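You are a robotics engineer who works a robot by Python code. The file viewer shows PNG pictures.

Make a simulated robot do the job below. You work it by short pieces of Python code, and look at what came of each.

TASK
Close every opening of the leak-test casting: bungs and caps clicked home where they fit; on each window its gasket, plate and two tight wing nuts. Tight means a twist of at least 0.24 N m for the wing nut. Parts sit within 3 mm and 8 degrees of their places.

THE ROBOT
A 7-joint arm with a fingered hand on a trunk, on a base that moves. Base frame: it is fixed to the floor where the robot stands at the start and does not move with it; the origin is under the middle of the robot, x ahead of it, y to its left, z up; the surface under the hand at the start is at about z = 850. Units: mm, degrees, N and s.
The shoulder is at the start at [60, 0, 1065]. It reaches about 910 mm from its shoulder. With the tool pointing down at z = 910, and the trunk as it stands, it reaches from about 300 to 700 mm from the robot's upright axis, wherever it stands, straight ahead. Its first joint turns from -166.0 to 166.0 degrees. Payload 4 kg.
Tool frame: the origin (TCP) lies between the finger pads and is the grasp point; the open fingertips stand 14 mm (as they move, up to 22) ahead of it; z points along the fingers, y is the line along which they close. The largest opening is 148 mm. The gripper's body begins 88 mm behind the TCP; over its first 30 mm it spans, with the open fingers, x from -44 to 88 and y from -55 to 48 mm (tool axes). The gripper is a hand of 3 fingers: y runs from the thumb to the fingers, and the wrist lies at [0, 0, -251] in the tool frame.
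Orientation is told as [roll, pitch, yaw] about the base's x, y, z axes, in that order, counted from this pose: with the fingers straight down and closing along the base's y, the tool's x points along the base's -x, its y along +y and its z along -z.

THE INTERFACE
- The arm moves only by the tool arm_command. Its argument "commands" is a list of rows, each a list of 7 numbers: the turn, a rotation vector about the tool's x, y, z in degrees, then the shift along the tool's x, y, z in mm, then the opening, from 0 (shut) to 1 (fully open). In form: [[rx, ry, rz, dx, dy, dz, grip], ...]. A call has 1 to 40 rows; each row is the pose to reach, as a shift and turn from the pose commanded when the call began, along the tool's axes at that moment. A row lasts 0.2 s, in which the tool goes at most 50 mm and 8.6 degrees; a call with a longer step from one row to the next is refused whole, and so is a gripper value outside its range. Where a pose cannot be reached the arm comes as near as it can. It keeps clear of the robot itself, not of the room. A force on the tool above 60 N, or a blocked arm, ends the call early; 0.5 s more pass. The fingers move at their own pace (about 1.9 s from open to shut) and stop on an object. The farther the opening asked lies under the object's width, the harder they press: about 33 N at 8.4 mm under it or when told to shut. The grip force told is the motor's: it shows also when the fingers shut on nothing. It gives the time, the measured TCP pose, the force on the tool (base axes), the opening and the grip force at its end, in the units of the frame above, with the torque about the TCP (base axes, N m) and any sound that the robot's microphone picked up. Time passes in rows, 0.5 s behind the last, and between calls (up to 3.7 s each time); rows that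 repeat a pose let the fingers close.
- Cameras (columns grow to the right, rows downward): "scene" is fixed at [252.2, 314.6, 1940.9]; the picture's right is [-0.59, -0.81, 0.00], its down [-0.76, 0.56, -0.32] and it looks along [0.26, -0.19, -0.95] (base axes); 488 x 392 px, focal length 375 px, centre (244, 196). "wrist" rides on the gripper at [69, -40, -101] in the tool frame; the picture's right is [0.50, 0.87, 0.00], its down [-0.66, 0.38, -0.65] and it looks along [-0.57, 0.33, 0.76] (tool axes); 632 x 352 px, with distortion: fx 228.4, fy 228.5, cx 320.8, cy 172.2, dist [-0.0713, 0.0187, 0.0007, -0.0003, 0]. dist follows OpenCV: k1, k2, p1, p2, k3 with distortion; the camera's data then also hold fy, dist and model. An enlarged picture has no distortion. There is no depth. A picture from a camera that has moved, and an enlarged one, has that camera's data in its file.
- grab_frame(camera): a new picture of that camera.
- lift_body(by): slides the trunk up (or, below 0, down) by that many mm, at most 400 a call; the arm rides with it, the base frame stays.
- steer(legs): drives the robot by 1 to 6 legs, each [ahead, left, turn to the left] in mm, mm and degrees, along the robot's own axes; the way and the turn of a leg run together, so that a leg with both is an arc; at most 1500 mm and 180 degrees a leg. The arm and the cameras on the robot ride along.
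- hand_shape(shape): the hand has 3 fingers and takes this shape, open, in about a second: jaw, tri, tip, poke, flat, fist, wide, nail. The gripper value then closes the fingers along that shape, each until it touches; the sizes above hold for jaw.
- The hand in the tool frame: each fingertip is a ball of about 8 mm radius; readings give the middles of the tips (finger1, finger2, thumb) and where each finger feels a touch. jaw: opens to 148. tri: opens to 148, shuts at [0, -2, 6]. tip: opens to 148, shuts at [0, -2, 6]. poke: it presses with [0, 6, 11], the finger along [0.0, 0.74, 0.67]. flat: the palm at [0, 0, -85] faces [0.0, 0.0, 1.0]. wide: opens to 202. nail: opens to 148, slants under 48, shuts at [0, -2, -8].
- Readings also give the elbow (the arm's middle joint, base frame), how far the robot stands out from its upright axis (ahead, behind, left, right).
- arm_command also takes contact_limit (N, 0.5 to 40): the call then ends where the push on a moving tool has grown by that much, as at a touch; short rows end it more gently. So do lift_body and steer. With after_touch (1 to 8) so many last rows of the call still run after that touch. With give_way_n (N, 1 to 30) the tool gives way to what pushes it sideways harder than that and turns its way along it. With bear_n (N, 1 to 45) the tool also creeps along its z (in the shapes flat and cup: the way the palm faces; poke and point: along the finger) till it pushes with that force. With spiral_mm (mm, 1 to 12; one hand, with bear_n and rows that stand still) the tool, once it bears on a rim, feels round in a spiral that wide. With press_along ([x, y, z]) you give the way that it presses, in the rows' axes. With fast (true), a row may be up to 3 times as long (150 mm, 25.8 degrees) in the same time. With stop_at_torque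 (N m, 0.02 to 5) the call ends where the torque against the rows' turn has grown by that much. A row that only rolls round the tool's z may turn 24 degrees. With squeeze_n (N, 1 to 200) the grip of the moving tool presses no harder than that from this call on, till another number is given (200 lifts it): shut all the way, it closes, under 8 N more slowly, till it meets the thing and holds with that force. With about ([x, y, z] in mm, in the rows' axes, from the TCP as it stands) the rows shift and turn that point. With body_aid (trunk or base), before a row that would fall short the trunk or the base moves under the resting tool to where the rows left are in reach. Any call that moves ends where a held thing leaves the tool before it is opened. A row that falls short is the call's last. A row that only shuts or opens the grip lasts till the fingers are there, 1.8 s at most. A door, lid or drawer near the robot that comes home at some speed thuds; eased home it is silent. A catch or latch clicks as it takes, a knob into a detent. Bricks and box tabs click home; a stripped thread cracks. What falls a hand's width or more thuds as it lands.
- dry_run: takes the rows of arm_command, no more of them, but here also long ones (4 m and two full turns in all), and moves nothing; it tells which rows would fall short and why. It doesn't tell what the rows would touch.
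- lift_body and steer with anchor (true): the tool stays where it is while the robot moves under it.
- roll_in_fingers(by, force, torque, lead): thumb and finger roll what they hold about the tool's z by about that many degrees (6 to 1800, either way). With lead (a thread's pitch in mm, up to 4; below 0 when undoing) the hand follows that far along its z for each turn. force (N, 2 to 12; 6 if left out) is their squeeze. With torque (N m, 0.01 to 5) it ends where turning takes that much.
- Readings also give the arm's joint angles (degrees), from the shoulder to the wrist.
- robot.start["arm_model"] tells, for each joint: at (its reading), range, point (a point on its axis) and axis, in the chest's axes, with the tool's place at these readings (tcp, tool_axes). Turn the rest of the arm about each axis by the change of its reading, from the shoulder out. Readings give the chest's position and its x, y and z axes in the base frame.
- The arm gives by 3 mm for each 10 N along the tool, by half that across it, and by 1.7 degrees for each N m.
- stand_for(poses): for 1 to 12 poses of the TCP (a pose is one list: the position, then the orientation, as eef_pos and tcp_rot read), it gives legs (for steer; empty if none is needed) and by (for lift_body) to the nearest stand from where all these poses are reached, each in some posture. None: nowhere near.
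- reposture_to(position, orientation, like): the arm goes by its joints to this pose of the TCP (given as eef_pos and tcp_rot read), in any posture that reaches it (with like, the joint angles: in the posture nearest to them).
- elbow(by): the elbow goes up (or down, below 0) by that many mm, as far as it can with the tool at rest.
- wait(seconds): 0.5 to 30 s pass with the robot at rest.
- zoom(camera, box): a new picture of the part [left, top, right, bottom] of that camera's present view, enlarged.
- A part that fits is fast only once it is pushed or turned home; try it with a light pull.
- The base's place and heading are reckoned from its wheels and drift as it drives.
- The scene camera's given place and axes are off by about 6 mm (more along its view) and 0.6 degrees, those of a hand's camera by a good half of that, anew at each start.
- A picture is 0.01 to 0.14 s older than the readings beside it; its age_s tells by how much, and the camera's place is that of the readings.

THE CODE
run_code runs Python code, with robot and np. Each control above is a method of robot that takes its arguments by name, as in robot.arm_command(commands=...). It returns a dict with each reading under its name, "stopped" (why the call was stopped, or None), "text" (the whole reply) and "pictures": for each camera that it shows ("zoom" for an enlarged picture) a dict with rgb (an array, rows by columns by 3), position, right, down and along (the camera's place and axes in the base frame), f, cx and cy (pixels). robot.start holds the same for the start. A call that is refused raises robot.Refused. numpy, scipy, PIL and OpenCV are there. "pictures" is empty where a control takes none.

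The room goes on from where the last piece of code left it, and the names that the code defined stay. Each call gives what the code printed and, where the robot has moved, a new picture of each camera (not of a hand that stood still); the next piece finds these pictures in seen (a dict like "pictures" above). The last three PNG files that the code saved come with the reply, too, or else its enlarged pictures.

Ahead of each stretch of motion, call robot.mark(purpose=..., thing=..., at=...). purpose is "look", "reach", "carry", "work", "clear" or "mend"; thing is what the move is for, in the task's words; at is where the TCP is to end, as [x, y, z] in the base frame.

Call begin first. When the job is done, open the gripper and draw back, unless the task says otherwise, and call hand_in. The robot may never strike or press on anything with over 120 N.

Request:
begin()

```text
The code runs in /workdir/runs/start0.
t: 0.0
eef_pos: [317.2, -65.9, 1185.6]
tcp_rot: [0.0, 0.1, 0.1]
wrist_force: [0.3, -0.2, -0.2]
torque: [0.0, 0.0, 0.0]
opening: 147.9
gripper_force: 0.0
shape: jaw
fingertips: [[70.8, 40.4, 5.6], [-71.0, 41.3, 6.3], [-0.4, -82.0, 6.7]]
joint angles: [22.2, -16.1, 5.7, 105.7, 1.6, 90.3, -106.7]
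elbow: [7.2, 27.0, 1399.0]
trunk travel left (down, up): [-500.0, 90.0]
robot x, y, heading: [-1.9, 0.7, -0.3]
stands out: [400.0, 285.0, 328.0, 261.0]
chest position: [-0.3, 0.3, 1065.3]
chest axes: [[1.0, 0.0, 0.0], [0.0, 1.0, -0.0001], [0.0, 0.0001, 1.0]]
at 0 s; pictures: scene, wrist
```

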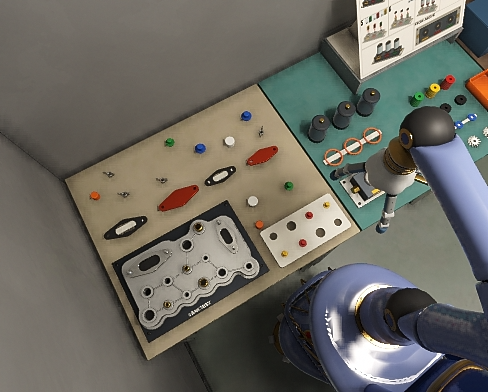

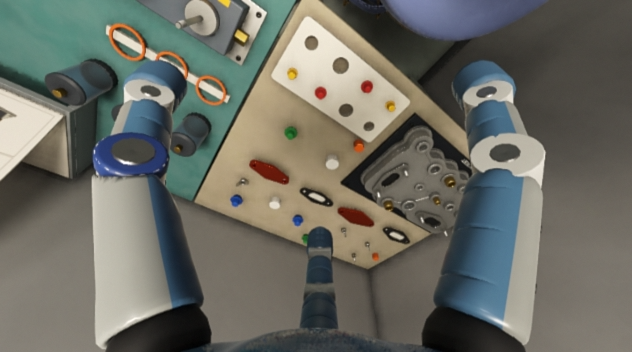

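```python
import numpy as np, cv2, json
from PIL import Image
print(robot.start.keys())
for k,v in robot.start.items():
    if k not in('pictures','text'): print(k,v)
for c,p in robot.start['pictures'].items():
    print(c,{k:v for k,v in p.items() if k!='rgb'})
def save(p,name):
    Image.fromarray(p['rgb']).save(name)
Z={}
for n,box in dict(a=[60,80,360,370],b=[105,195,275,345],c=[80,150,220,260]).items():
    r=robot.zoom(camera='scene',box=box)
    p=r['pictures']['zoom'];Z[n]=p
    print({k:v for k,v in p.items() if k!='rgb'},p['rgb'].shape)
    save(p,f'z_{n}.png')
```

```text
dict_keys(['stopped', 'text', 't', 'eef_pos', 'tcp_rot', 'wrist_force', 'torque', 'opening', 'gripper_force', 'shape', 'fingertips', 'joint angles', 'elbow', 'trunk travel left (down, up)', 'robot x, y, heading', 'stands out', 'chest position', 'chest axes', 'pictures', 'arm_model'])
stopped None
t 0.0
eef_pos [317.2, -65.9, 1185.6]
tcp_rot [0.0, 0.1, 0.1]
wrist_force [0.3, -0.2, -0.2]
torque [0.0, 0.0, 0.0]
opening 147.9
gripper_force 0.0
shape jaw
fingertips [[70.8, 40.4, 5.6], [-71.0, 41.3, 6.3], [-0.4, -82.0, 6.7]]
joint angles [22.2, -16.1, 5.7, 105.7, 1.6, 90.3, -106.7]
elbow [7.2, 27.0, 1399.0]
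trunk travel left (down, up) [-500.0, 90.0]
robot x, y, heading [-1.9, 0.7, -0.3]
stands out [400.0, 285.0, 328.0, 261.0]
chest position [-0.3, 0.3, 1065.3]
chest axes [[1.0, 0.0, 0.0], [0.0, 1.0, -0.0001], [0.0, 0.0001, 1.0]]
arm_model {'at': [22.21, -16.11, 5.74, 105.73, 1.59, 90.31, -106.7], 'range': [[-164.0, 164.0], [-84.0, 118.0], [-147.0, 147.0], [2.0, 147.0], [-164.0, 164.0], [-115.0, 115.0], [-172.0, 172.0]], 'point': [[60.0, -0.1, -161.7], [60.0, -0.1, 0.2], [34.1, 10.5, 97.2], [7.3, 25.4, 333.7], [106.5, -3.3, 370.7], [317.1, -66.4, 371.8], [317.1, -66.4, 301.8]], 'axis': [[0.0, 0.0001, -1.0], [0.378, 0.9258, 0.0001], [-0.2568, 0.1048, 0.9608], [0.2872, 0.9575, -0.0277], [0.9579, -0.2871, 0.0052], [0.2871, 0.9579, 0.0001], [-0.0002, 0.0001, -1.0]], 'slides': [False, False, False, False, False, False, False], 'tcp': [317.1, -66.4, 121.2], 'tool_axes': [[-1.0, -0.0002, 0.0002], [-0.0002, 1.0, 0.0001], [-0.0002, 0.0001, -1.0]]}
scene {'position': array([ 252.2,  314.6, 1940.9]), 'right': array([-0.5917, -0.8061,  0.    ]), 'down': array([-0.7631,  0.5602, -0.3223]), 'along': array([ 0.2598, -0.1907, -0.9466]), 'f': 375.4, 'cx': 244.0, 'cy': 196.0, 'age_s': 0.043}
wrist {'position': array([ 247.9, -106.4, 1286.3]), 'right': array([-5.004e-01,  8.657e-01,  4.000e-04]), 'down': array([0.656 , 0.3789, 0.6527]), 'along': array([ 0.5649,  0.3269, -0.7576]), 'f': 228.4, 'cx': 320.8, 'cy': 172.2, 'fy': 228.5, 'dist': array([-0.0713,  0.0187,  0.0007, -0.0003,  0.    ]), 'model': 'radial', 'age_s': 0.021}
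{'position': array([ 252.2,  314.6, 1940.9]), 'right': array([-0.5917, -0.8061,  0.    ]), 'down': array([-0.7631,  0.5602, -0.3223]), 'along': array([ 0.2598, -0.1907, -0.9466]), 'f': 507.4, 'cx': 290.0, 'cy': 156.8, 'age_s': 0.043} (392, 488, 3)
{'position': array([ 252.2,  314.6, 1940.9]), 'right': array([-0.5917, -0.8061,  0.    ]), 'down': array([-0.7631,  0.5602, -0.3223]), 'along': array([ 0.2598, -0.1907, -0.9466]), 'f': 980.9, 'cx': 385.1, 'cy': 2.6, 'age_s': 0.043} (392, 488, 3)
{'position': array([ 252.2,  314.6, 1940.9]), 'right': array([-0.5917, -0.8061,  0.    ]), 'down': array([-0.7631,  0.5602, -0.3223]), 'along': array([ 0.2598, -0.1907, -0.9466]), 'f': 1308.4, 'cx': 571.7, 'cy': 164.6, 'age_s': 0.043} (392, 488, 3)
at 0 s; pictures: z_a.png, z_b.png, z_c.png
```

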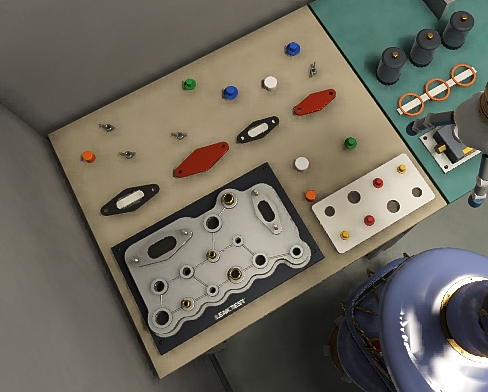

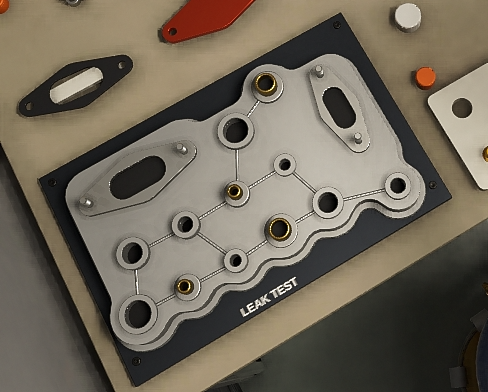

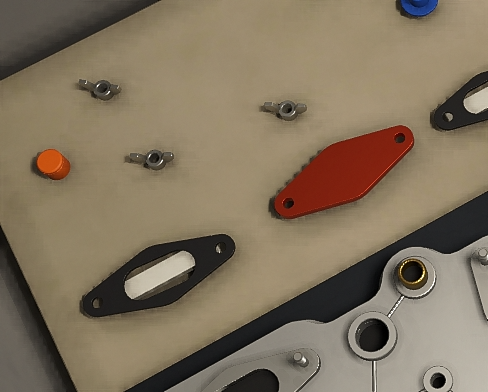

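```python
def zoom(cam,box,name=None,up=2):
    r=robot.zoom(camera=cam,box=[float(b) for b in box]); p=r['pictures']['zoom']
    if name:
        im=Image.fromarray(p['rgb']); im=im.resize((im.width*up,im.height*up),Image.BICUBIC); im.save(name)
    return p
def zc(cx,cy,name=None,w=81.3,up=2):
    h=w*392/488
    return zoom('scene',[cx-w/2,cy-h/2,cx+w/2,cy+h/2],name,up)
Z['d']=zc(305,230,'z_d.png',110)
Z['e']=zc(230,140,'z_e.png',110)
Z['f']=zc(265,200,'z_f.png',81.3)
```

```text
at 0 s; pictures: z_d.png, z_e.png, z_f.png
```

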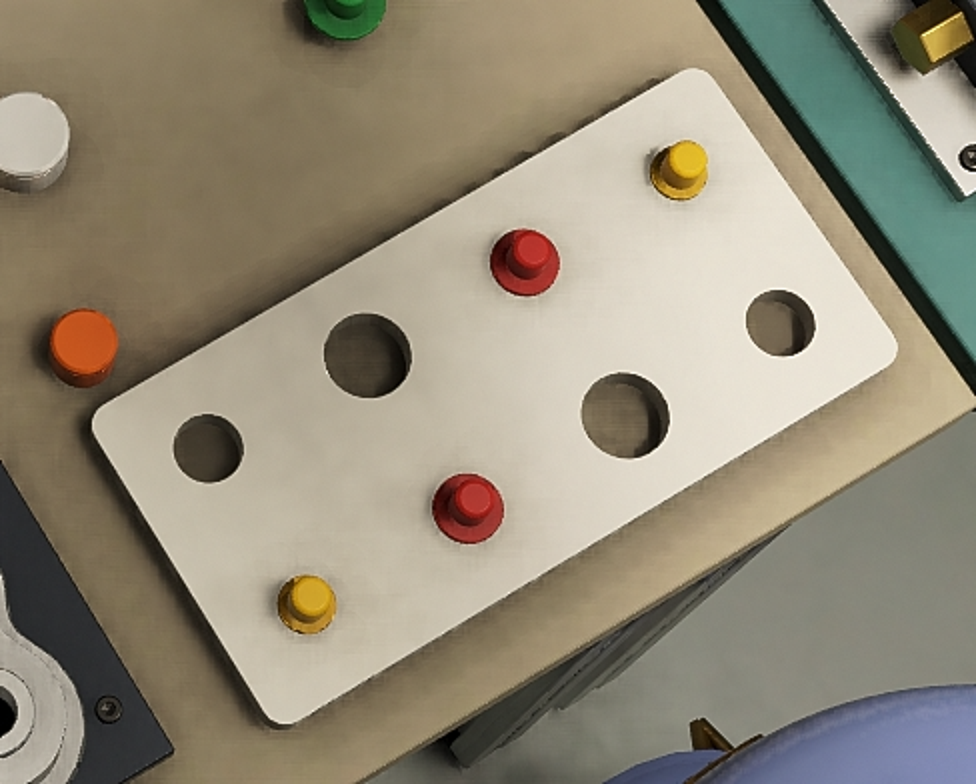

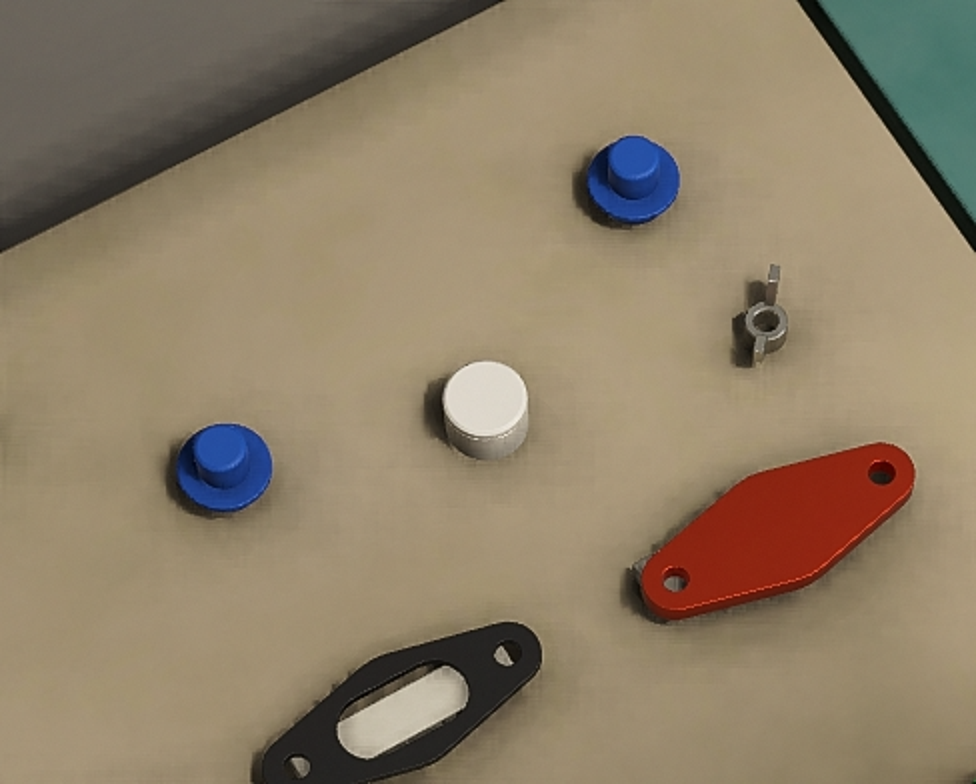

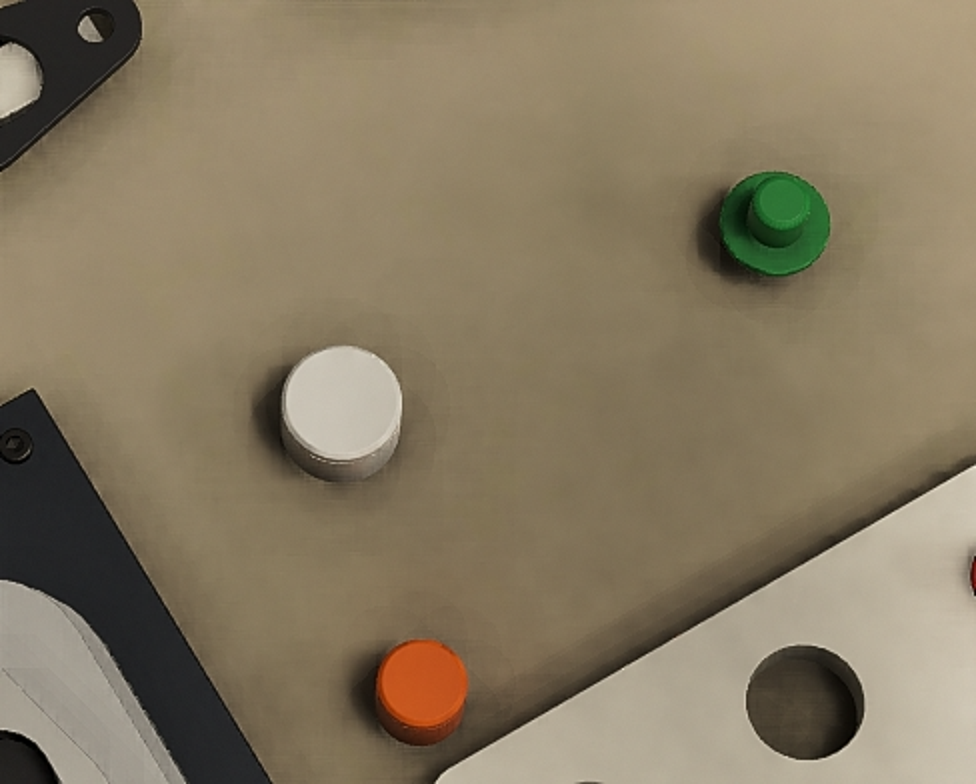

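```python
Z['g']=zc(160,295,'z_g.png')
Z['h']=zc(220,255,'z_h.png')
Z['i']=zc(160,260,'z_i.png')
```

```text
at 0 s; pictures: z_g.png, z_h.png, z_i.png
```

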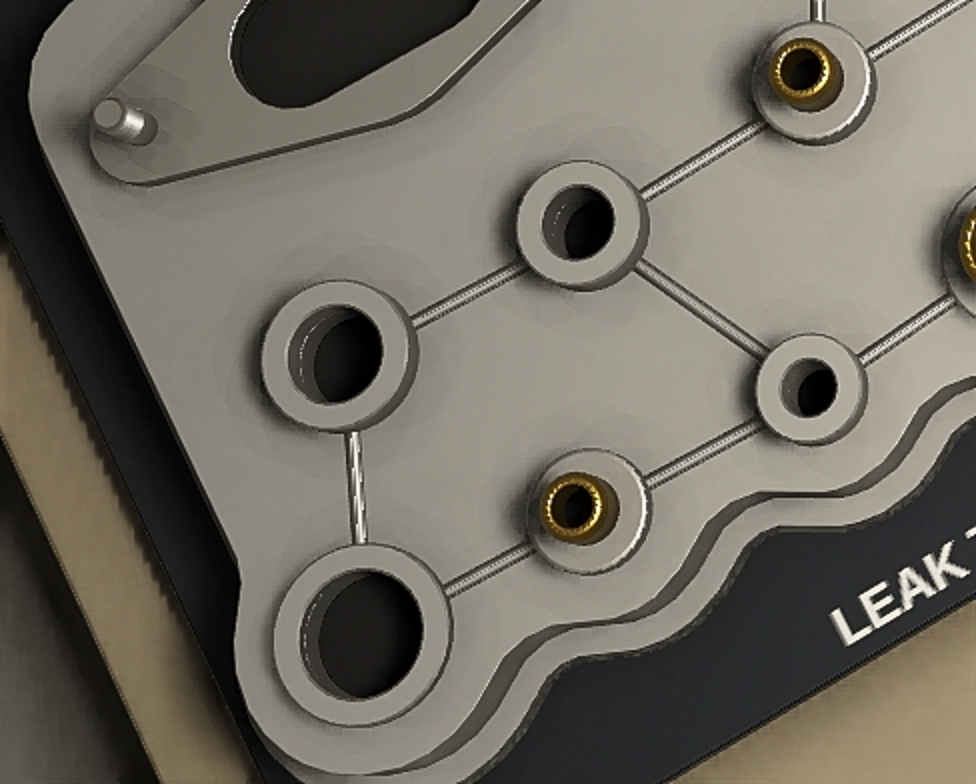

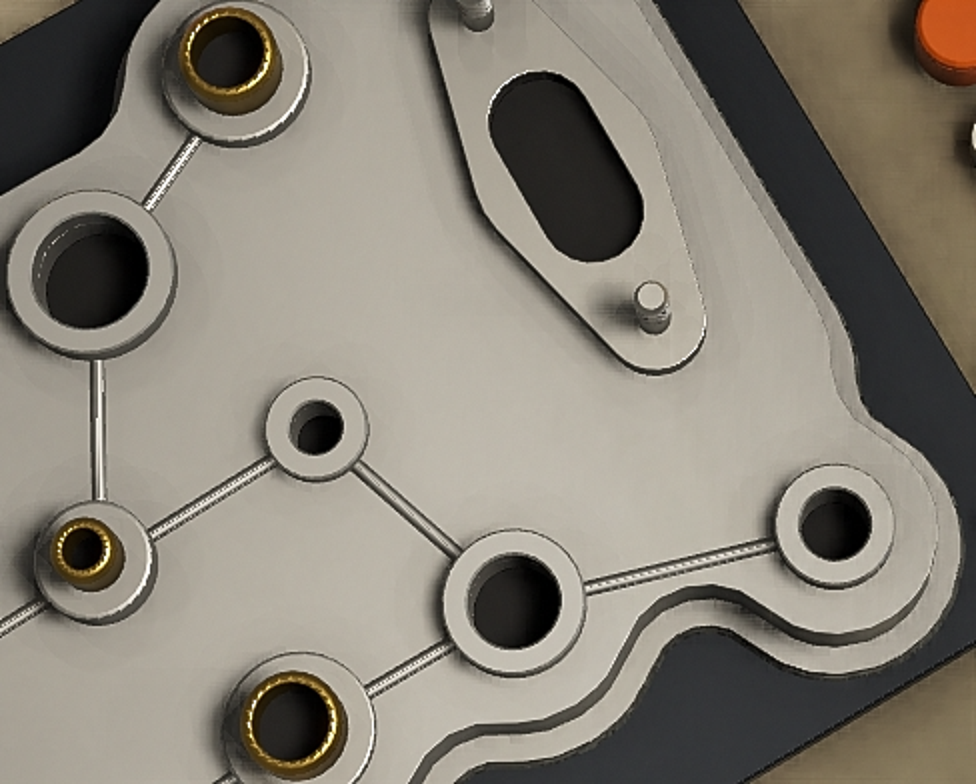

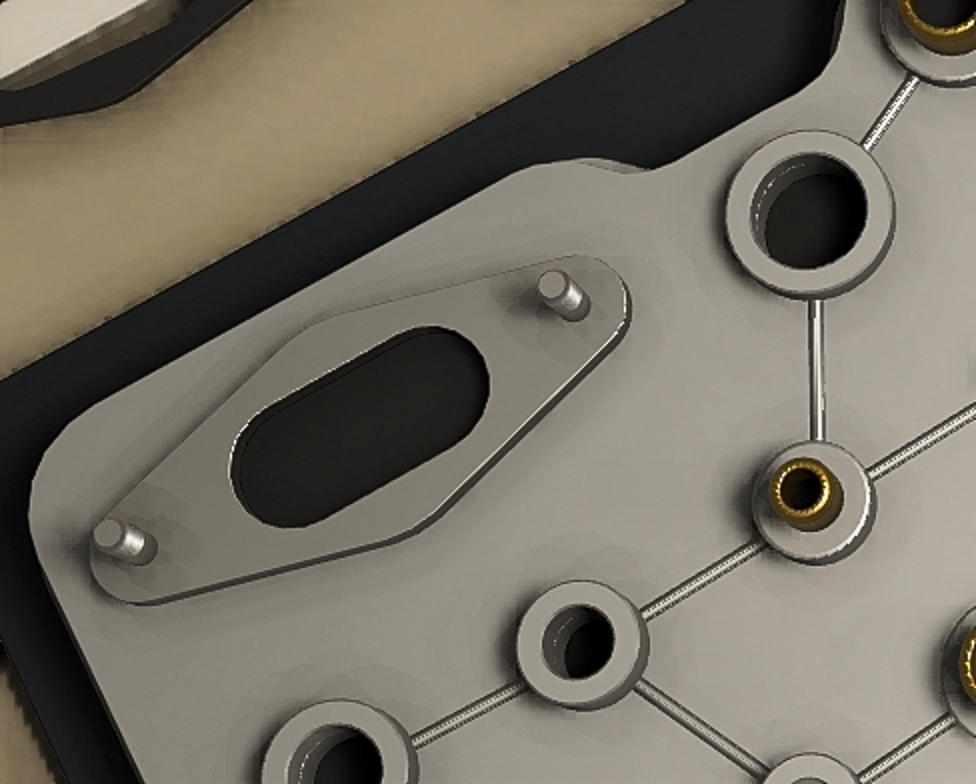

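```python
def ray(p,u,v):
    if 'dist' in p and p.get('dist') is not None and np.any(p['dist']):
        K=np.array([[p['f'],0,p['cx']],[0,p.get('fy',p['f']),p['cy']],[0,0,1]])
        x,y=cv2.undistortPoints(np.array([[[u,v]]],float),K,np.array(p['dist'],float))[0,0]
    else:
        x=(u-p['cx'])/p['f'];y=(v-p['cy'])/p.get('fy',p['f'])
    d=np.array(p['along'])+x*np.array(p['right'])+y*np.array(p['down'])
    return np.array(p['position'],float),d/np.linalg.norm(d)
def onz(p,u,v,z):
    o,d=ray(p,u,v);return o+d*(z-o[2])/d[2]
def proj(p,X):
    X=np.atleast_2d(X)-p['position']
    x=X@p['right']/(X@p['along']);y=X@p['down']/(X@p['along'])
    if 'dist' in p and p.get('dist') is not None:
        k1,k2,p1,p2,k3=p['dist'];r2=x*x+y*y;s=1+k1*r2+k2*r2*r2+k3*r2**3
        x,y=x*s+2*p1*x*y+p2*(r2+2*x*x),y*s+p1*(r2+2*y*y)+2*p2*x*y
    return np.c_[p['cx']+p['f']*x,p['cy']+p.get('fy',p['f'])*y]
def tri(rays):
    A=np.zeros((3,3));b=np.zeros(3)
    for o,d in rays:
        M=np.eye(3)-np.outer(d,d);A+=M;b+=M@o
    X=np.linalg.solve(A,b)
    return X,[float(np.linalg.norm(np.cross(X-o,d))) for o,d in rays]
np.set_printoptions(precision=2,suppress=True,linewidth=160)
W0={}
W0['a']=zoom('wrist',[260,10,430,150],'w_a.png')
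W0['b']=zoom('wrist',[330,105,490,245],'w_b.png')
W0['c']=zoom('wrist',[215,130,415,275],'w_c.png')
for k,p in W0.items(): print({k:v for k,v in p.items() if k!='rgb'},p['rgb'].shape)
S0=robot.start['pictures']['scene']
for uv in [(66,180),(258,84),(361,231),(146,360)]: print(onz(S0,*uv,850))
```

```text
{'position': array([ 247.9, -106.4, 1286.3]), 'right': array([-0.5 ,  0.87,  0.  ]), 'down': array([0.66, 0.38, 0.65]), 'along': array([ 0.56,  0.33, -0.76]), 'f': 542.1, 'cx': 254.9, 'cy': 403.8, 'age_s': 0.021} (351, 632, 3)
{'position': array([ 247.9, -106.4, 1286.3]), 'right': array([-0.5 ,  0.87,  0.  ]), 'down': array([0.66, 0.38, 0.65]), 'along': array([ 0.56,  0.33, -0.76]), 'f': 549.6, 'cx': 92.5, 'cy': 168.8, 'age_s': 0.021} (351, 632, 3)
{'position': array([ 247.9, -106.4, 1286.3]), 'right': array([-0.5 ,  0.87,  0.  ]), 'down': array([0.66, 0.38, 0.65]), 'along': array([ 0.56,  0.33, -0.76]), 'f': 540.2, 'cx': 330.2, 'cy': 101.6, 'age_s': 0.021} (351, 632, 3)
[922.14 510.65 850.  ]
[ 849.19 -182.97  850.  ]
[ 256.94 -120.69  850.  ]
[333.35 579.92 850.  ]
at 0 s; pictures: w_a.png, w_b.png, w_c.png
```

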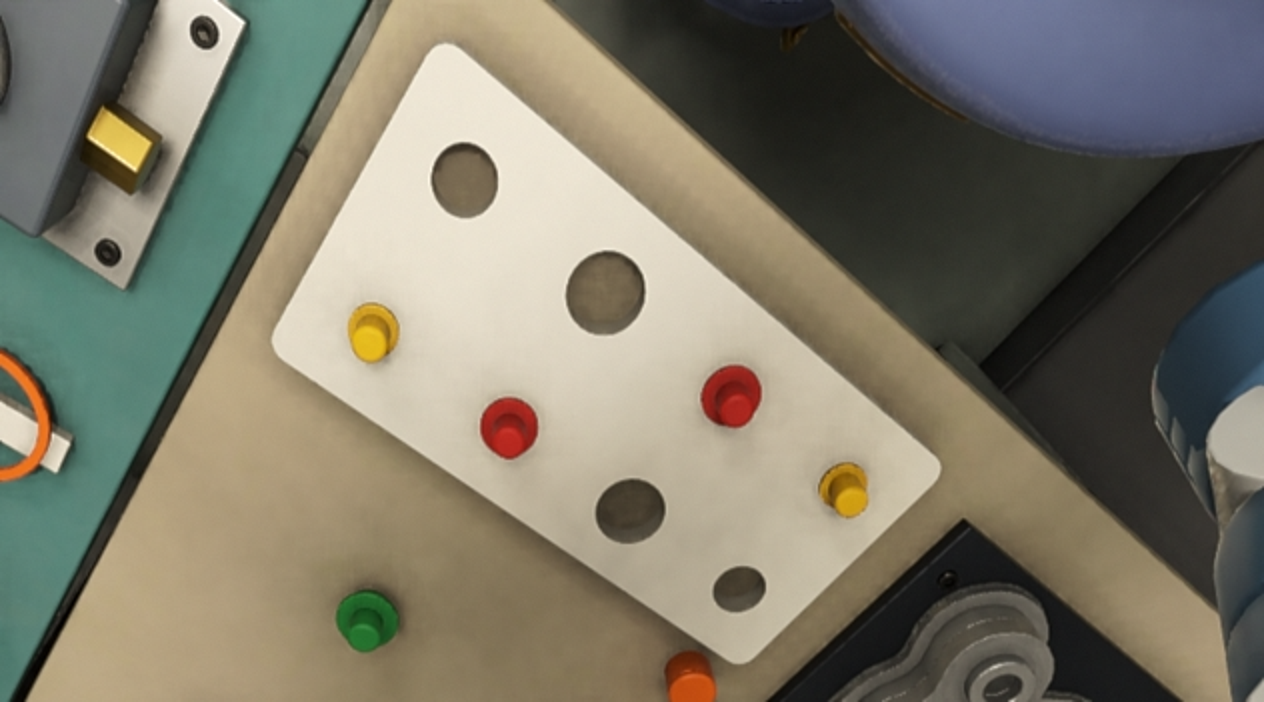

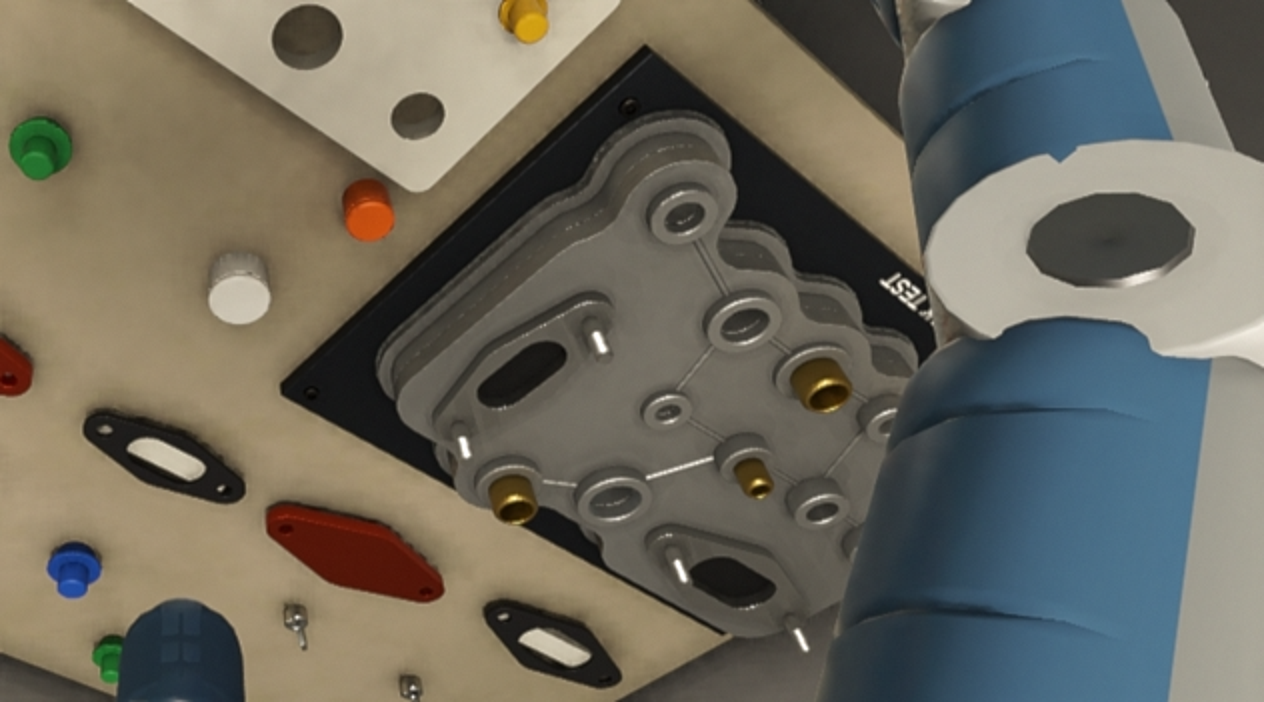

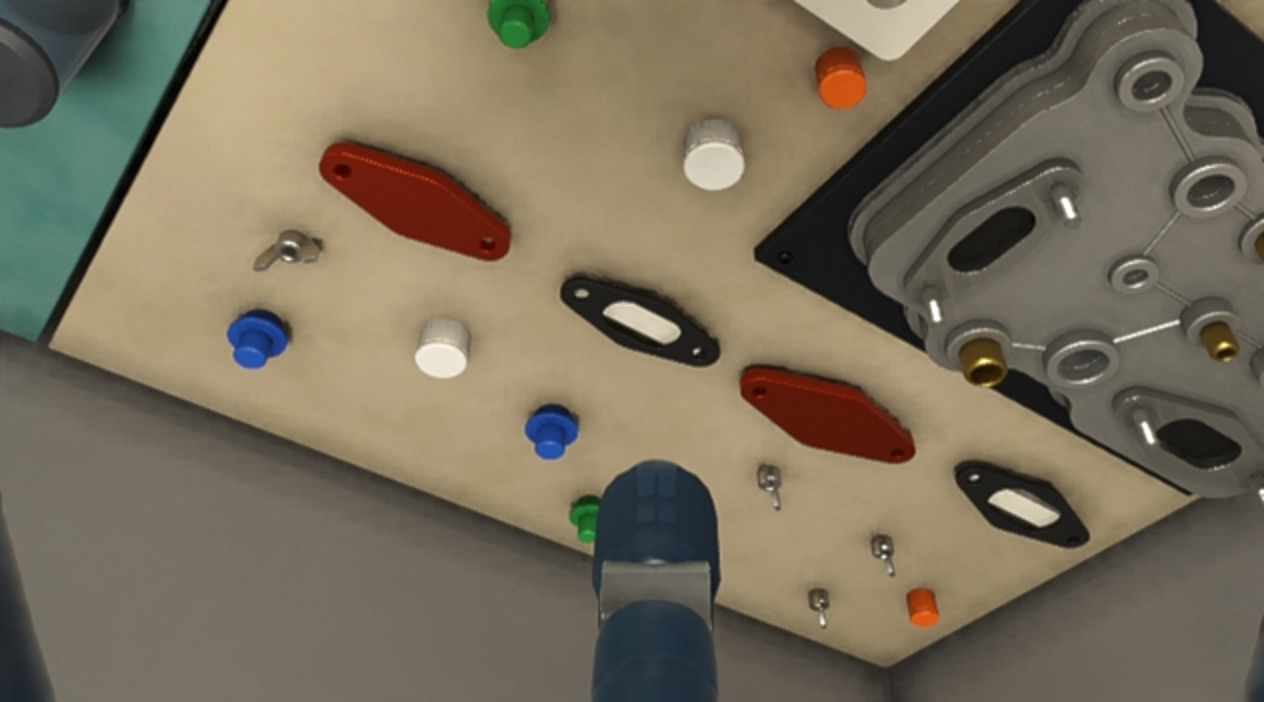

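```python
def R2(p,u,v,up=2): return ray(p,(u+.5)/up-.5,(v+.5)/up-.5)
def T(*obs):
    X,e=tri([R2(*o) for o in obs]);return X,np.round(e,1)
print('rack hole1',T((Z['d'],780,323),(W0['a'],464,180)))
print('rack hole2',T((Z['d'],625,415),(W0['a'],605,293)))
print('rack hole3',T((Z['d'],367,355),(W0['a'],630,511)))
print('rack hole4',T((Z['d'],208,448),(W0['a'],739,589)))
print('yel1 top',T((Z['d'],687,158),(W0['a'],371,345)))
print('red1 top',T((Z['d'],530,249),(W0['a'],509,441)))
print('red2 top',T((Z['d'],472,496),(W0['a'],736,410)))
print('yel2 top',T((Z['d'],311,596),(W0['a'],850,502)))
print('green1 top',T((Z['f'],781,203),(W0['a'],365,637)))
print('white1 top',T((Z['f'],342,402),(W0['b'],239,300)))
print('orange1 top',T((Z['f'],422,682),(W0['b'],369,221)))
print('blue1 top',T((Z['e'],633,157),(W0['c'],250,355)))
print('blue2 top',T((Z['e'],222,447),(W0['c'],549,448)))
print('white2 top',T((Z['e'],486,398),(W0['c'],441,359)))
print('nut1',T((Z['e'],766,320),(W0['c'],290,252)))
print('plate S h1',T((Z['e'],881,472),(W0['c'],342,171)))
print('plate S h2',T((Z['e'],676,579),(W0['c'],488,244)))
print('gasket S h1',T((Z['e'],508,653),(W0['c'],582,293)))
print('gasket S h2',T((Z['e'],297,766),(W0['c'],698,352)))
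print('bore r',T((Z['h'],835,524),(W0['b'],682,217)))
print('bore g',T((Z['h'],514,601),(W0['b'],743,324)))
print('bore y',T((Z['h'],316,427),(W0['b'],666,411)))
print('bore b',T((Z['h'],91,270),(W0['b'],613,499)))
print('spig L1',T((Z['h'],226,52),(W0['b'],516,510)))
print('spig L2',T((Z['h'],291,720),(W0['b'],825,396)))
print('spig S1',T((Z['h'],82,548),(W0['b'],759,490)))
print('stud',T((Z['h'],650,296),(W0['b'],601,353)))
print('stud',T((Z['i'],552,284),(W0['b'],684,583)))
print('stud',T((Z['i'],108,533),(W0['b'],806,649)))
for n,uv in dict(or2=(94,195),nutA=(110,175),nutB=(125,195),nutC=(163,181),g2=(170,142),gL=(126,227),pL=(178,198),b=(149,317)).items(): print(n,onz(S0,*uv,865))
```

```text
rack hole1 (array([320.96, -79.23, 863.8 ]), array([3.7, 3.7]))
rack hole2 (array([327.45, -17.37, 862.8 ]), array([3.6, 3.6]))
rack hole3 (array([393.62,  38.51, 863.18]), array([3.4, 3.4]))
rack hole4 (array([400.12, 100.56, 862.72]), array([3.4, 3.4]))
yel1 top (array([380.13, -84.24, 884.9 ]), array([3.1, 3.1]))
red1 top (array([387.41, -23.34, 880.12]), array([3.1, 3.1]))
red2 top (array([334.75,  44.78, 878.16]), array([3.2, 3.2]))
yel2 top (array([340.67, 106.94, 878.35]), array([3.8, 3.8]))
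green1 top (array([494.97, -33.67, 879.74]), array([2.7, 2.7]))
white1 top (array([521.26,  84.84, 869.58]), array([3.2, 3.2]))
orange1 top (array([452.33, 112.29, 868.46]), array([3.4, 3.4]))
blue1 top (array([768.75, -74.3 , 875.63]), array([1.2, 1.2]))
blue2 top (array([761.53, 112.13, 875.02]), array([1.9, 1.9]))
white2 top (array([724.55,  23.69, 868.76]), array([1.9, 1.9]))
nut1 (array([692.4 , -78.23, 862.2 ]), array([1.4, 1.4]))
plate S h1 (array([617.78, -72.77, 868.85]), array([2.2, 2.2]))
plate S h2 (array([628.31,  10.48, 867.21]), array([2.2, 2.2]))
gasket S h1 (array([642.97,  73.22, 860.02]), array([2., 2.]))
gasket S h2 (array([653.33, 156.44, 858.34]), array([2.9, 2.9]))
bore r (array([370.04, 213.25, 894.81]), array([3.7, 3.7]))
bore g (array([399.26, 283.18, 894.69]), array([3.4, 3.4]))
bore y (array([459.5 , 297.  , 892.31]), array([3.3, 3.3]))
bore b (array([520.32, 318.78, 895.26]), array([2.9, 2.9]))
spig L1 (array([540.82, 264.25, 911.02]), array([2.9, 2.9]))
spig L2 (array([405.73, 339.25, 907.7 ]), array([3.6, 3.6]))
spig S1 (array([463.67, 355.53, 915.61]), array([3.3, 3.3]))
stud (array([433.9 , 218.54, 917.89]), array([3.2, 3.2]))
stud (array([534.77, 375.54, 919.59]), array([3., 3.]))
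stud (array([546.02, 486.61, 918.23]), array([2.4, 2.4]))
or2 [819.03 462.38 865.  ]
nutA [847.4  390.73 865.  ]
nutB [763.45 386.65 865.  ]
nutC [733.81 269.49 865.  ]
g2 [833.28 180.29 865.  ]
gL [675.36 435.04 865.  ]
pL [660.36 262.42 865.  ]
b [419.73 513.15 865.  ]
at 0 s; pictures: none, as the robot has not moved
```

```python
zoom('scene',[150,200,400,392],'z_base.png')
zoom('wrist',[300,0,632,185],'w_base.png')
pts={'yel1':(380,-84,885),'yel2':(340,107,885),'blue1':(769,-74,875),'g2':(828,180,875),'nutA':(845,390,862),'or2':(815,462,865),'bore':(410,510,915),'bore2':(370,213,915)}
for k,v in pts.items():
    try:
        r=robot.stand_for(poses=[list(v)+[0,0,0]]);print(k,{a:b for a,b in r.items() if a not in('pictures','text')})
    except Exception as e: print(k,e)
r=robot.stand_for(poses=[list(v)+[0,0,0] for v in pts.values()]);print(r['text'])
r=robot.stand_for(poses=[list(pts[k])+[0,0,0] for k in ['g2','nutA','or2','bore','bore2']]);print(r['text'])
```

```text
yel1 {'stopped': None, 'legs': [], 'by': 0.0}
yel2 {'stopped': None, 'legs': [], 'by': 0.0}
blue1 {'stopped': None, 'legs': [[300.0, 225.0, 0.0]], 'by': -100.0}
g2 {'stopped': None, 'legs': [[300.0, 225.0, 0.0]], 'by': -100.0}
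nutA {'stopped': None, 'legs': [[300.0, 225.0, 0.0]], 'by': -100.0}
or2 {'stopped': None, 'legs': [[300.0, 225.0, 0.0]], 'by': -100.0}
bore {'stopped': None, 'legs': [[0.0, 150.0, 0.0]], 'by': 0.0}
bore2 {'stopped': None, 'legs': [], 'by': 0.0}
legs: None
by: None
legs: [[300.0, 225.0, 0.0], [0.0, 0.0, 30.0]]
by: -300.0
at 0 s; pictures: scene, wrist, z_base.png, w_base.png
```

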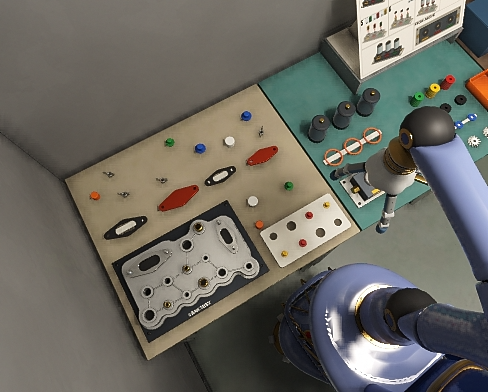

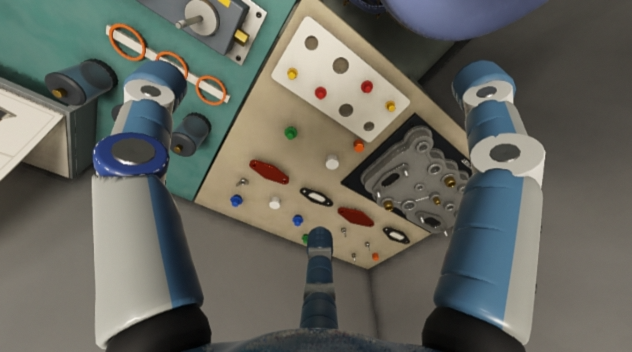

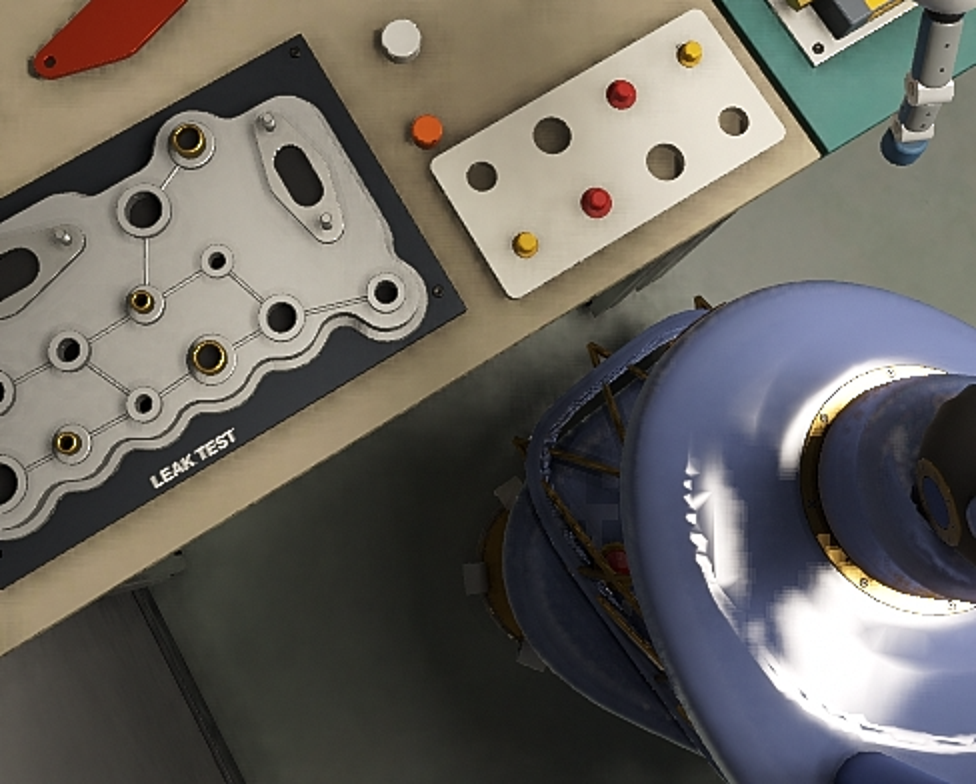

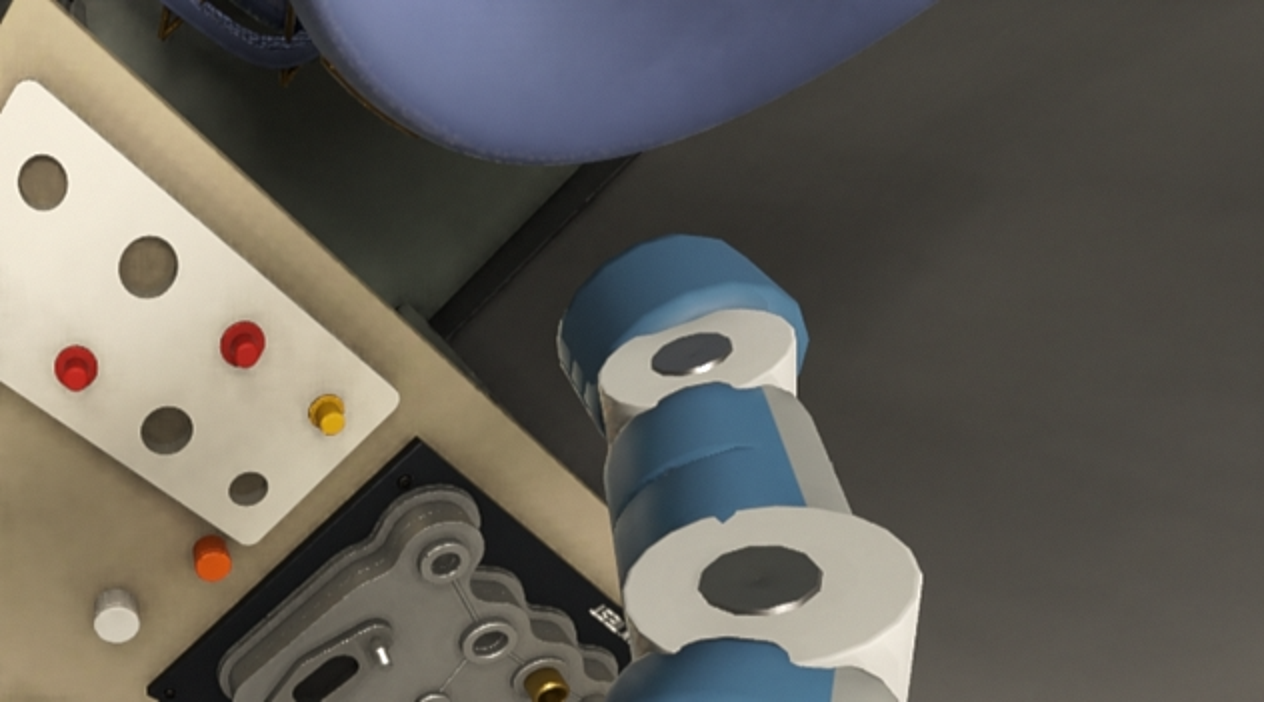

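```python
pb=zoom('scene',[150,200,400,392])
def O2(p,u,v,z,up=2): return onz(p,(u+.5)/up-.5,(v+.5)/up-.5,z)
for z in (700,800,850):
    print(z,[O2(pb,u,v,z)[:2].round().tolist() for u,v in [(950,315),(830,281),(740,295),(670,345),(630,440),(620,520),(640,620),(690,740)]])
print('wall floor',O2(pb,140,592,0),O2(pb,235,780,0))
for z in (100,300,500):
    print('base',z,[O2(pb,u,v,z)[:2].round().tolist() for u,v in [(700,297),(595,345),(515,440),(500,490),(465,575),(530,665),(690,750)]])
print('leg',O2(pb,595,315,0),O2(pb,185,560,0))
# wall/table
for uv in [(66,180),(0,130),(258,84),(361,231),(146,360)]: print(onz(S0,*uv,850))
print(robot.start['text'])
```

```text
700 [[93.0, -174.0], [174.0, -112.0], [210.0, -43.0], [213.0, 31.0], [174.0, 106.0], [131.0, 152.0], [65.0, 187.0], [-24.0, 211.0]]
800 [[106.0, -134.0], [180.0, -77.0], [213.0, -14.0], [216.0, 54.0], [181.0, 123.0], [141.0, 165.0], [80.0, 197.0], [-1.0, 219.0]]
850 [[113.0, -115.0], [184.0, -60.0], [215.0, 0.0], [218.0, 65.0], [184.0, 132.0], [146.0, 172.0], [87.0, 202.0], [10.0, 223.0]]
wall floor [348.89 592.16   0.  ] [107.88 616.02   0.  ]
base 100 [[217.0, -174.0], [249.0, -31.0], [219.0, 118.0], [184.0, 168.0], [133.0, 260.0], [12.0, 258.0], [-165.0, 167.0]]
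base 300 [[221.0, -121.0], [250.0, 6.0], [222.0, 139.0], [192.0, 184.0], [146.0, 266.0], [38.0, 264.0], [-120.0, 183.0]]
base 500 [[225.0, -68.0], [250.0, 44.0], [226.0, 161.0], [199.0, 200.0], [159.0, 272.0], [64.0, 271.0], [-74.0, 199.0]]
leg [278.97 -74.49   0.  ] [346.78 526.61   0.  ]
[922.14 510.65 850.  ]
[1206.56  602.37  850.  ]
[ 849.19 -182.97  850.  ]
[ 256.94 -120.69  850.  ]
[333.35 579.92 850.  ]
t: 0.0
eef_pos: [317.2, -65.9, 1185.6]
tcp_rot: [0.0, 0.1, 0.1]
wrist_force: [0.3, -0.2, -0.2]
torque: [0.0, 0.0, 0.0]
opening: 147.9
gripper_force: 0.0
shape: jaw
fingertips: [[70.8, 40.4, 5.6], [-71.0, 41.3, 6.3], [-0.4, -82.0, 6.7]]
joint angles: [22.2, -16.1, 5.7, 105.7, 1.6, 90.3, -106.7]
elbow: [7.2, 27.0, 1399.0]
trunk travel left (down, up): [-500.0, 90.0]
robot x, y, heading: [-1.9, 0.7, -0.3]
stands out: [400.0, 285.0, 328.0, 261.0]
chest position: [-0.3, 0.3, 1065.3]
chest axes: [[1.0, 0.0, 0.0], [0.0, 1.0, -0.0001], [0.0, 0.0001, 1.0]]
at 0 s; pictures: 027_zoom.png
```

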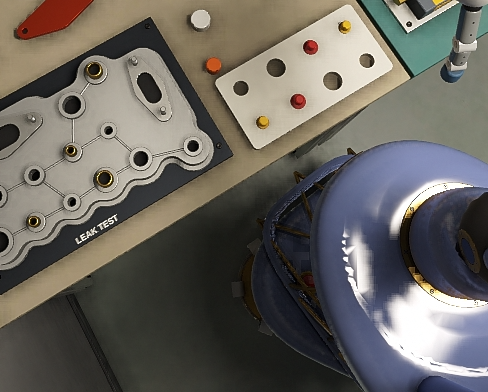

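```python
from scipy.spatial.transform import Rotation as Rot, Slerp
from scipy.optimize import least_squares
R0=np.diag([-1.,1.,-1.])
def Rof(rpy): return Rot.from_euler('xyz',rpy,degrees=True).as_matrix()@R0
def rpyof(R): return Rot.from_matrix(R@R0.T).as_euler('xyz',degrees=True)
class St: pass
st=St(); st.p=np.array([317.1,-66.0,1186.3]); st.R=Rof([0,0,0]); st.g=1.0; st.last=robot.start
def row(p,R,g):
    rv=Rot.from_matrix(st.R.T@R).as_rotvec(degrees=True)
    return [*map(float,rv),*map(float,st.R.T@(np.array(p)-st.p)),float(g)]
for p in [(410,510,915),(420,513,915),(700,0,875),(710,0,875),(720,0,875),(730,0,875),(300,0,900),(270,0,900),(240,0,900),(240,0,980)]:
    r=robot.dry_run(commands=[row(p,Rof([0,0,-60]),1)])
    print(p,r['text'])
for p in [(715,0,875),(740,0,875),(769,-74,875),(760,225,875),(700,225,875),(760,112,875),(600,450,875),(650,450,875),(700,450,875),(750,450,875)]:
    r=robot.stand_for(poses=[list(p)+[0,0,-60]]);print(p,r['legs'],r['by'])
```

```text
(410, 510, 915) every row is in reach
fingertips at the last pose, as now bent (base frame): [[410.0, 592.0, 909.0], [481.0, 469.0, 909.0], [339.0, 469.0, 909.0]]
(420, 513, 915) every row is in reach
fingertips at the last pose, as now bent (base frame): [[420.0, 595.0, 909.0], [491.0, 472.0, 909.0], [349.0, 472.0, 909.0]]
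(700, 0, 875) every row is in reach
fingertips at the last pose, as now bent (base frame): [[700.0, 82.0, 869.0], [771.0, -41.0, 869.0], [629.0, -41.0, 869.0]]
(710, 0, 875) every row is in reach
fingertips at the last pose, as now bent (base frame): [[710.0, 82.0, 869.0], [781.0, -41.0, 869.0], [639.0, -41.0, 869.0]]
(720, 0, 875) every row is in reach
fingertips at the last pose, as now bent (base frame): [[720.0, 82.0, 869.0], [791.0, -41.0, 869.0], [649.0, -41.0, 869.0]]
(730, 0, 875) would fall short: row 1 (row 1: the arm is stretched; short by 12.0 mm and 1.0 degrees; no clear posture reaches the last pose from here; it does with the base 100.0 mm ahead and 0.0 to the left; it does with the tool turned by [8.0, -13.0, 0.0] degrees about the base axes; with body_aid the robot looks for a place from which the rows are in reach)
fingertips at the last pose, as now bent (base frame): [[730.0, 82.0, 869.0], [801.0, -41.0, 869.0], [659.0, -41.0, 869.0]]
(300, 0, 900) would fall short: row 1 (row 1: joint 4 at its end (1 is at the shoulder); short by 10.0 mm and 2.0 degrees; the last pose is in reach with the trunk moved by -50.0 mm; with body_aid the robot looks for a place from which the rows are in reach)
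fingertips at the last pose, as now bent (base frame): [[300.0, 82.0, 894.0], [371.0, -41.0, 894.0], [229.0, -41.0, 894.0]]
(270, 0, 900) would fall short: row 1 (row 1: joint 4 at its end (1 is at the shoulder); short by 54.0 mm and 11.0 degrees; the last pose is in reach with the trunk moved by -100.0 mm; with body_aid the robot looks for a place from which the rows are in reach)
fingertips at the last pose, as now bent (base frame): [[270.0, 82.0, 894.0], [341.0, -41.0, 894.0], [199.0, -41.0, 894.0]]
(240, 0, 900) would fall short: row 1 (row 1: joint 4 at its end (1 is at the shoulder); short by 82.0 mm and 17.0 degrees; the last pose is in reach with the trunk moved by -100.0 mm; with body_aid the robot looks for a place from which the rows are in reach)
fingertips at the last pose, as now bent (base frame): [[240.0, 82.0, 894.0], [311.0, -41.0, 894.0], [169.0, -41.0, 894.0]]
(240, 0, 980) would fall short: row 1 (row 1: joint 4 at its end (1 is at the shoulder); short by 18.0 mm and 4.0 degrees; the last pose is in reach with the trunk moved by -50.0 mm; with body_aid the robot looks for a place from which the rows are in reach)
fingertips at the last pose, as now bent (base frame): [[240.0, 82.0, 974.0], [311.0, -41.0, 974.0], [169.0, -41.0, 974.0]]
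(715, 0, 875) [[225.0, 225.0, 0.0]] -100.0
(740, 0, 875) [[225.0, 225.0, 0.0]] -100.0
(769, -74, 875) [[300.0, 225.0, 0.0]] -100.0
(760, 225, 875) [[225.0, 225.0, 0.0]] -100.0
(700, 225, 875) [[150.0, 225.0, 0.0]] -100.0
(760, 112, 875) [[225.0, 225.0, 0.0]] -100.0
(600, 450, 875) [[75.0, 225.0, 0.0]] 0.0
(650, 450, 875) [[150.0, 225.0, 0.0]] -100.0
(700, 450, 875) [[225.0, 225.0, 0.0]] -100.0
(750, 450, 875) [[300.0, 225.0, 0.0]] -100.0
at 0 s; pictures: scene, wrist
```

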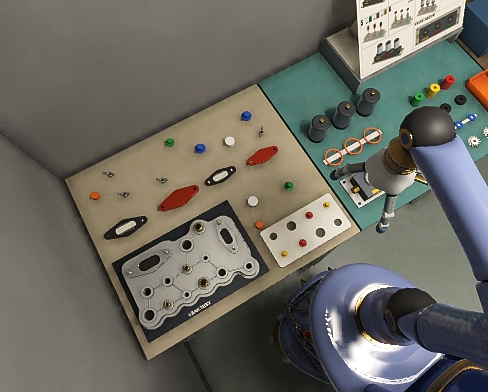

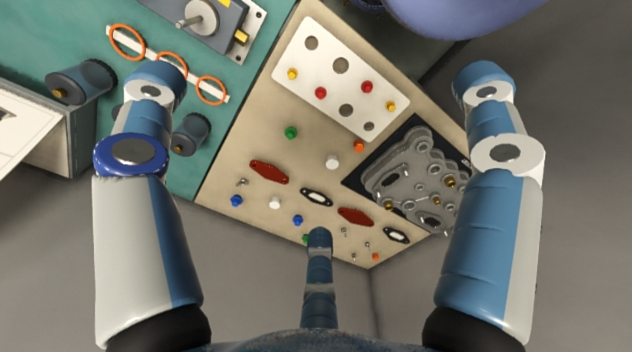

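```python
import time, pickle
from scipy.ndimage import map_coordinates, gaussian_filter, gaussian_filter1d
t0=time.time()
def ztile(cam,u,v,zf=6):
    W,H=(488,392) if cam=='scene' else (632,352)
    w,h=W/zf,H/zf
    u=min(max(u,w/2),W-w/2);v=min(max(v,h/2),H-h/2)
    return robot.zoom(camera=cam,box=[u-w/2,v-h/2,u+w/2,v+h/2])['pictures']['zoom']
tiles0=[]
for v in range(120,345,52):
    for u in range(110,345,68):
        X=onz(S0,u,v,860)
        if 230<X[0]<930 and -200<X[1]<620: tiles0.append(ztile('scene',u,v))
print(len(tiles0),time.time()-t0)
def sample(tiles,X,order=1):
    out=np.zeros((len(X),3));best=np.full(len(X),-1e9)
    for p in tiles:
        uv=proj(p,X);H,W=p['rgb'].shape[:2]
        m=np.minimum(np.minimum(uv[:,0],W-1-uv[:,0]),np.minimum(uv[:,1],H-1-uv[:,1]))
        sc=np.where((m>0)&((X-p['position'])@p['along']>0),np.minimum(m,60)+p['f'],-1e9)
        k=sc>best
        if k.any():
            for c in range(3): out[k,c]=map_coordinates(p['rgb'][...,c].astype(np.float32),[uv[k,1],uv[k,0]],order=order)
            best[k]=sc[k]
    return out,best>-1e8
def topview(tiles,x0,x1,y0,y1,z,res=0.5,name=None,grid=50):
    xs=np.arange(x1,x0,-res);ys=np.arange(y1,y0,-res)
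    XX,YY=np.meshgrid(xs,ys,indexing='ij')
    im=sample(tiles,np.c_[XX.ravel(),YY.ravel(),np.full(XX.size,z)])[0].reshape(*XX.shape,3).clip(0,255).astype(np.uint8).copy()
    if grid:
        for x in np.arange(np.ceil(x0/grid)*grid,x1,grid):
            r=int(round((x1-x)/res));cv2.line(im,(0,r),(8,r),(0,255,255),1);cv2.putText(im,str(int(x)),(10,r+4),0,0.4,(0,255,255),1)
        for y in np.arange(np.ceil(y0/grid)*grid,y1,grid):
            c=int(round((y1-y)/res));cv2.line(im,(c,0),(c,8),(0,255,255),1);cv2.putText(im,str(int(y)),(c-10,20),0,0.4,(0,255,255),1)
    if name: Image.fromarray(im).save(name)
    return im
topview(tiles0,270,900,-150,590,865,0.6,'top_all.png');
topview(tiles0,330,600,160,560,895,0.33,'top_cast.png');
```

```text
17 7.663539409637451
at 0 s; pictures: top_all.png, top_cast.png
```

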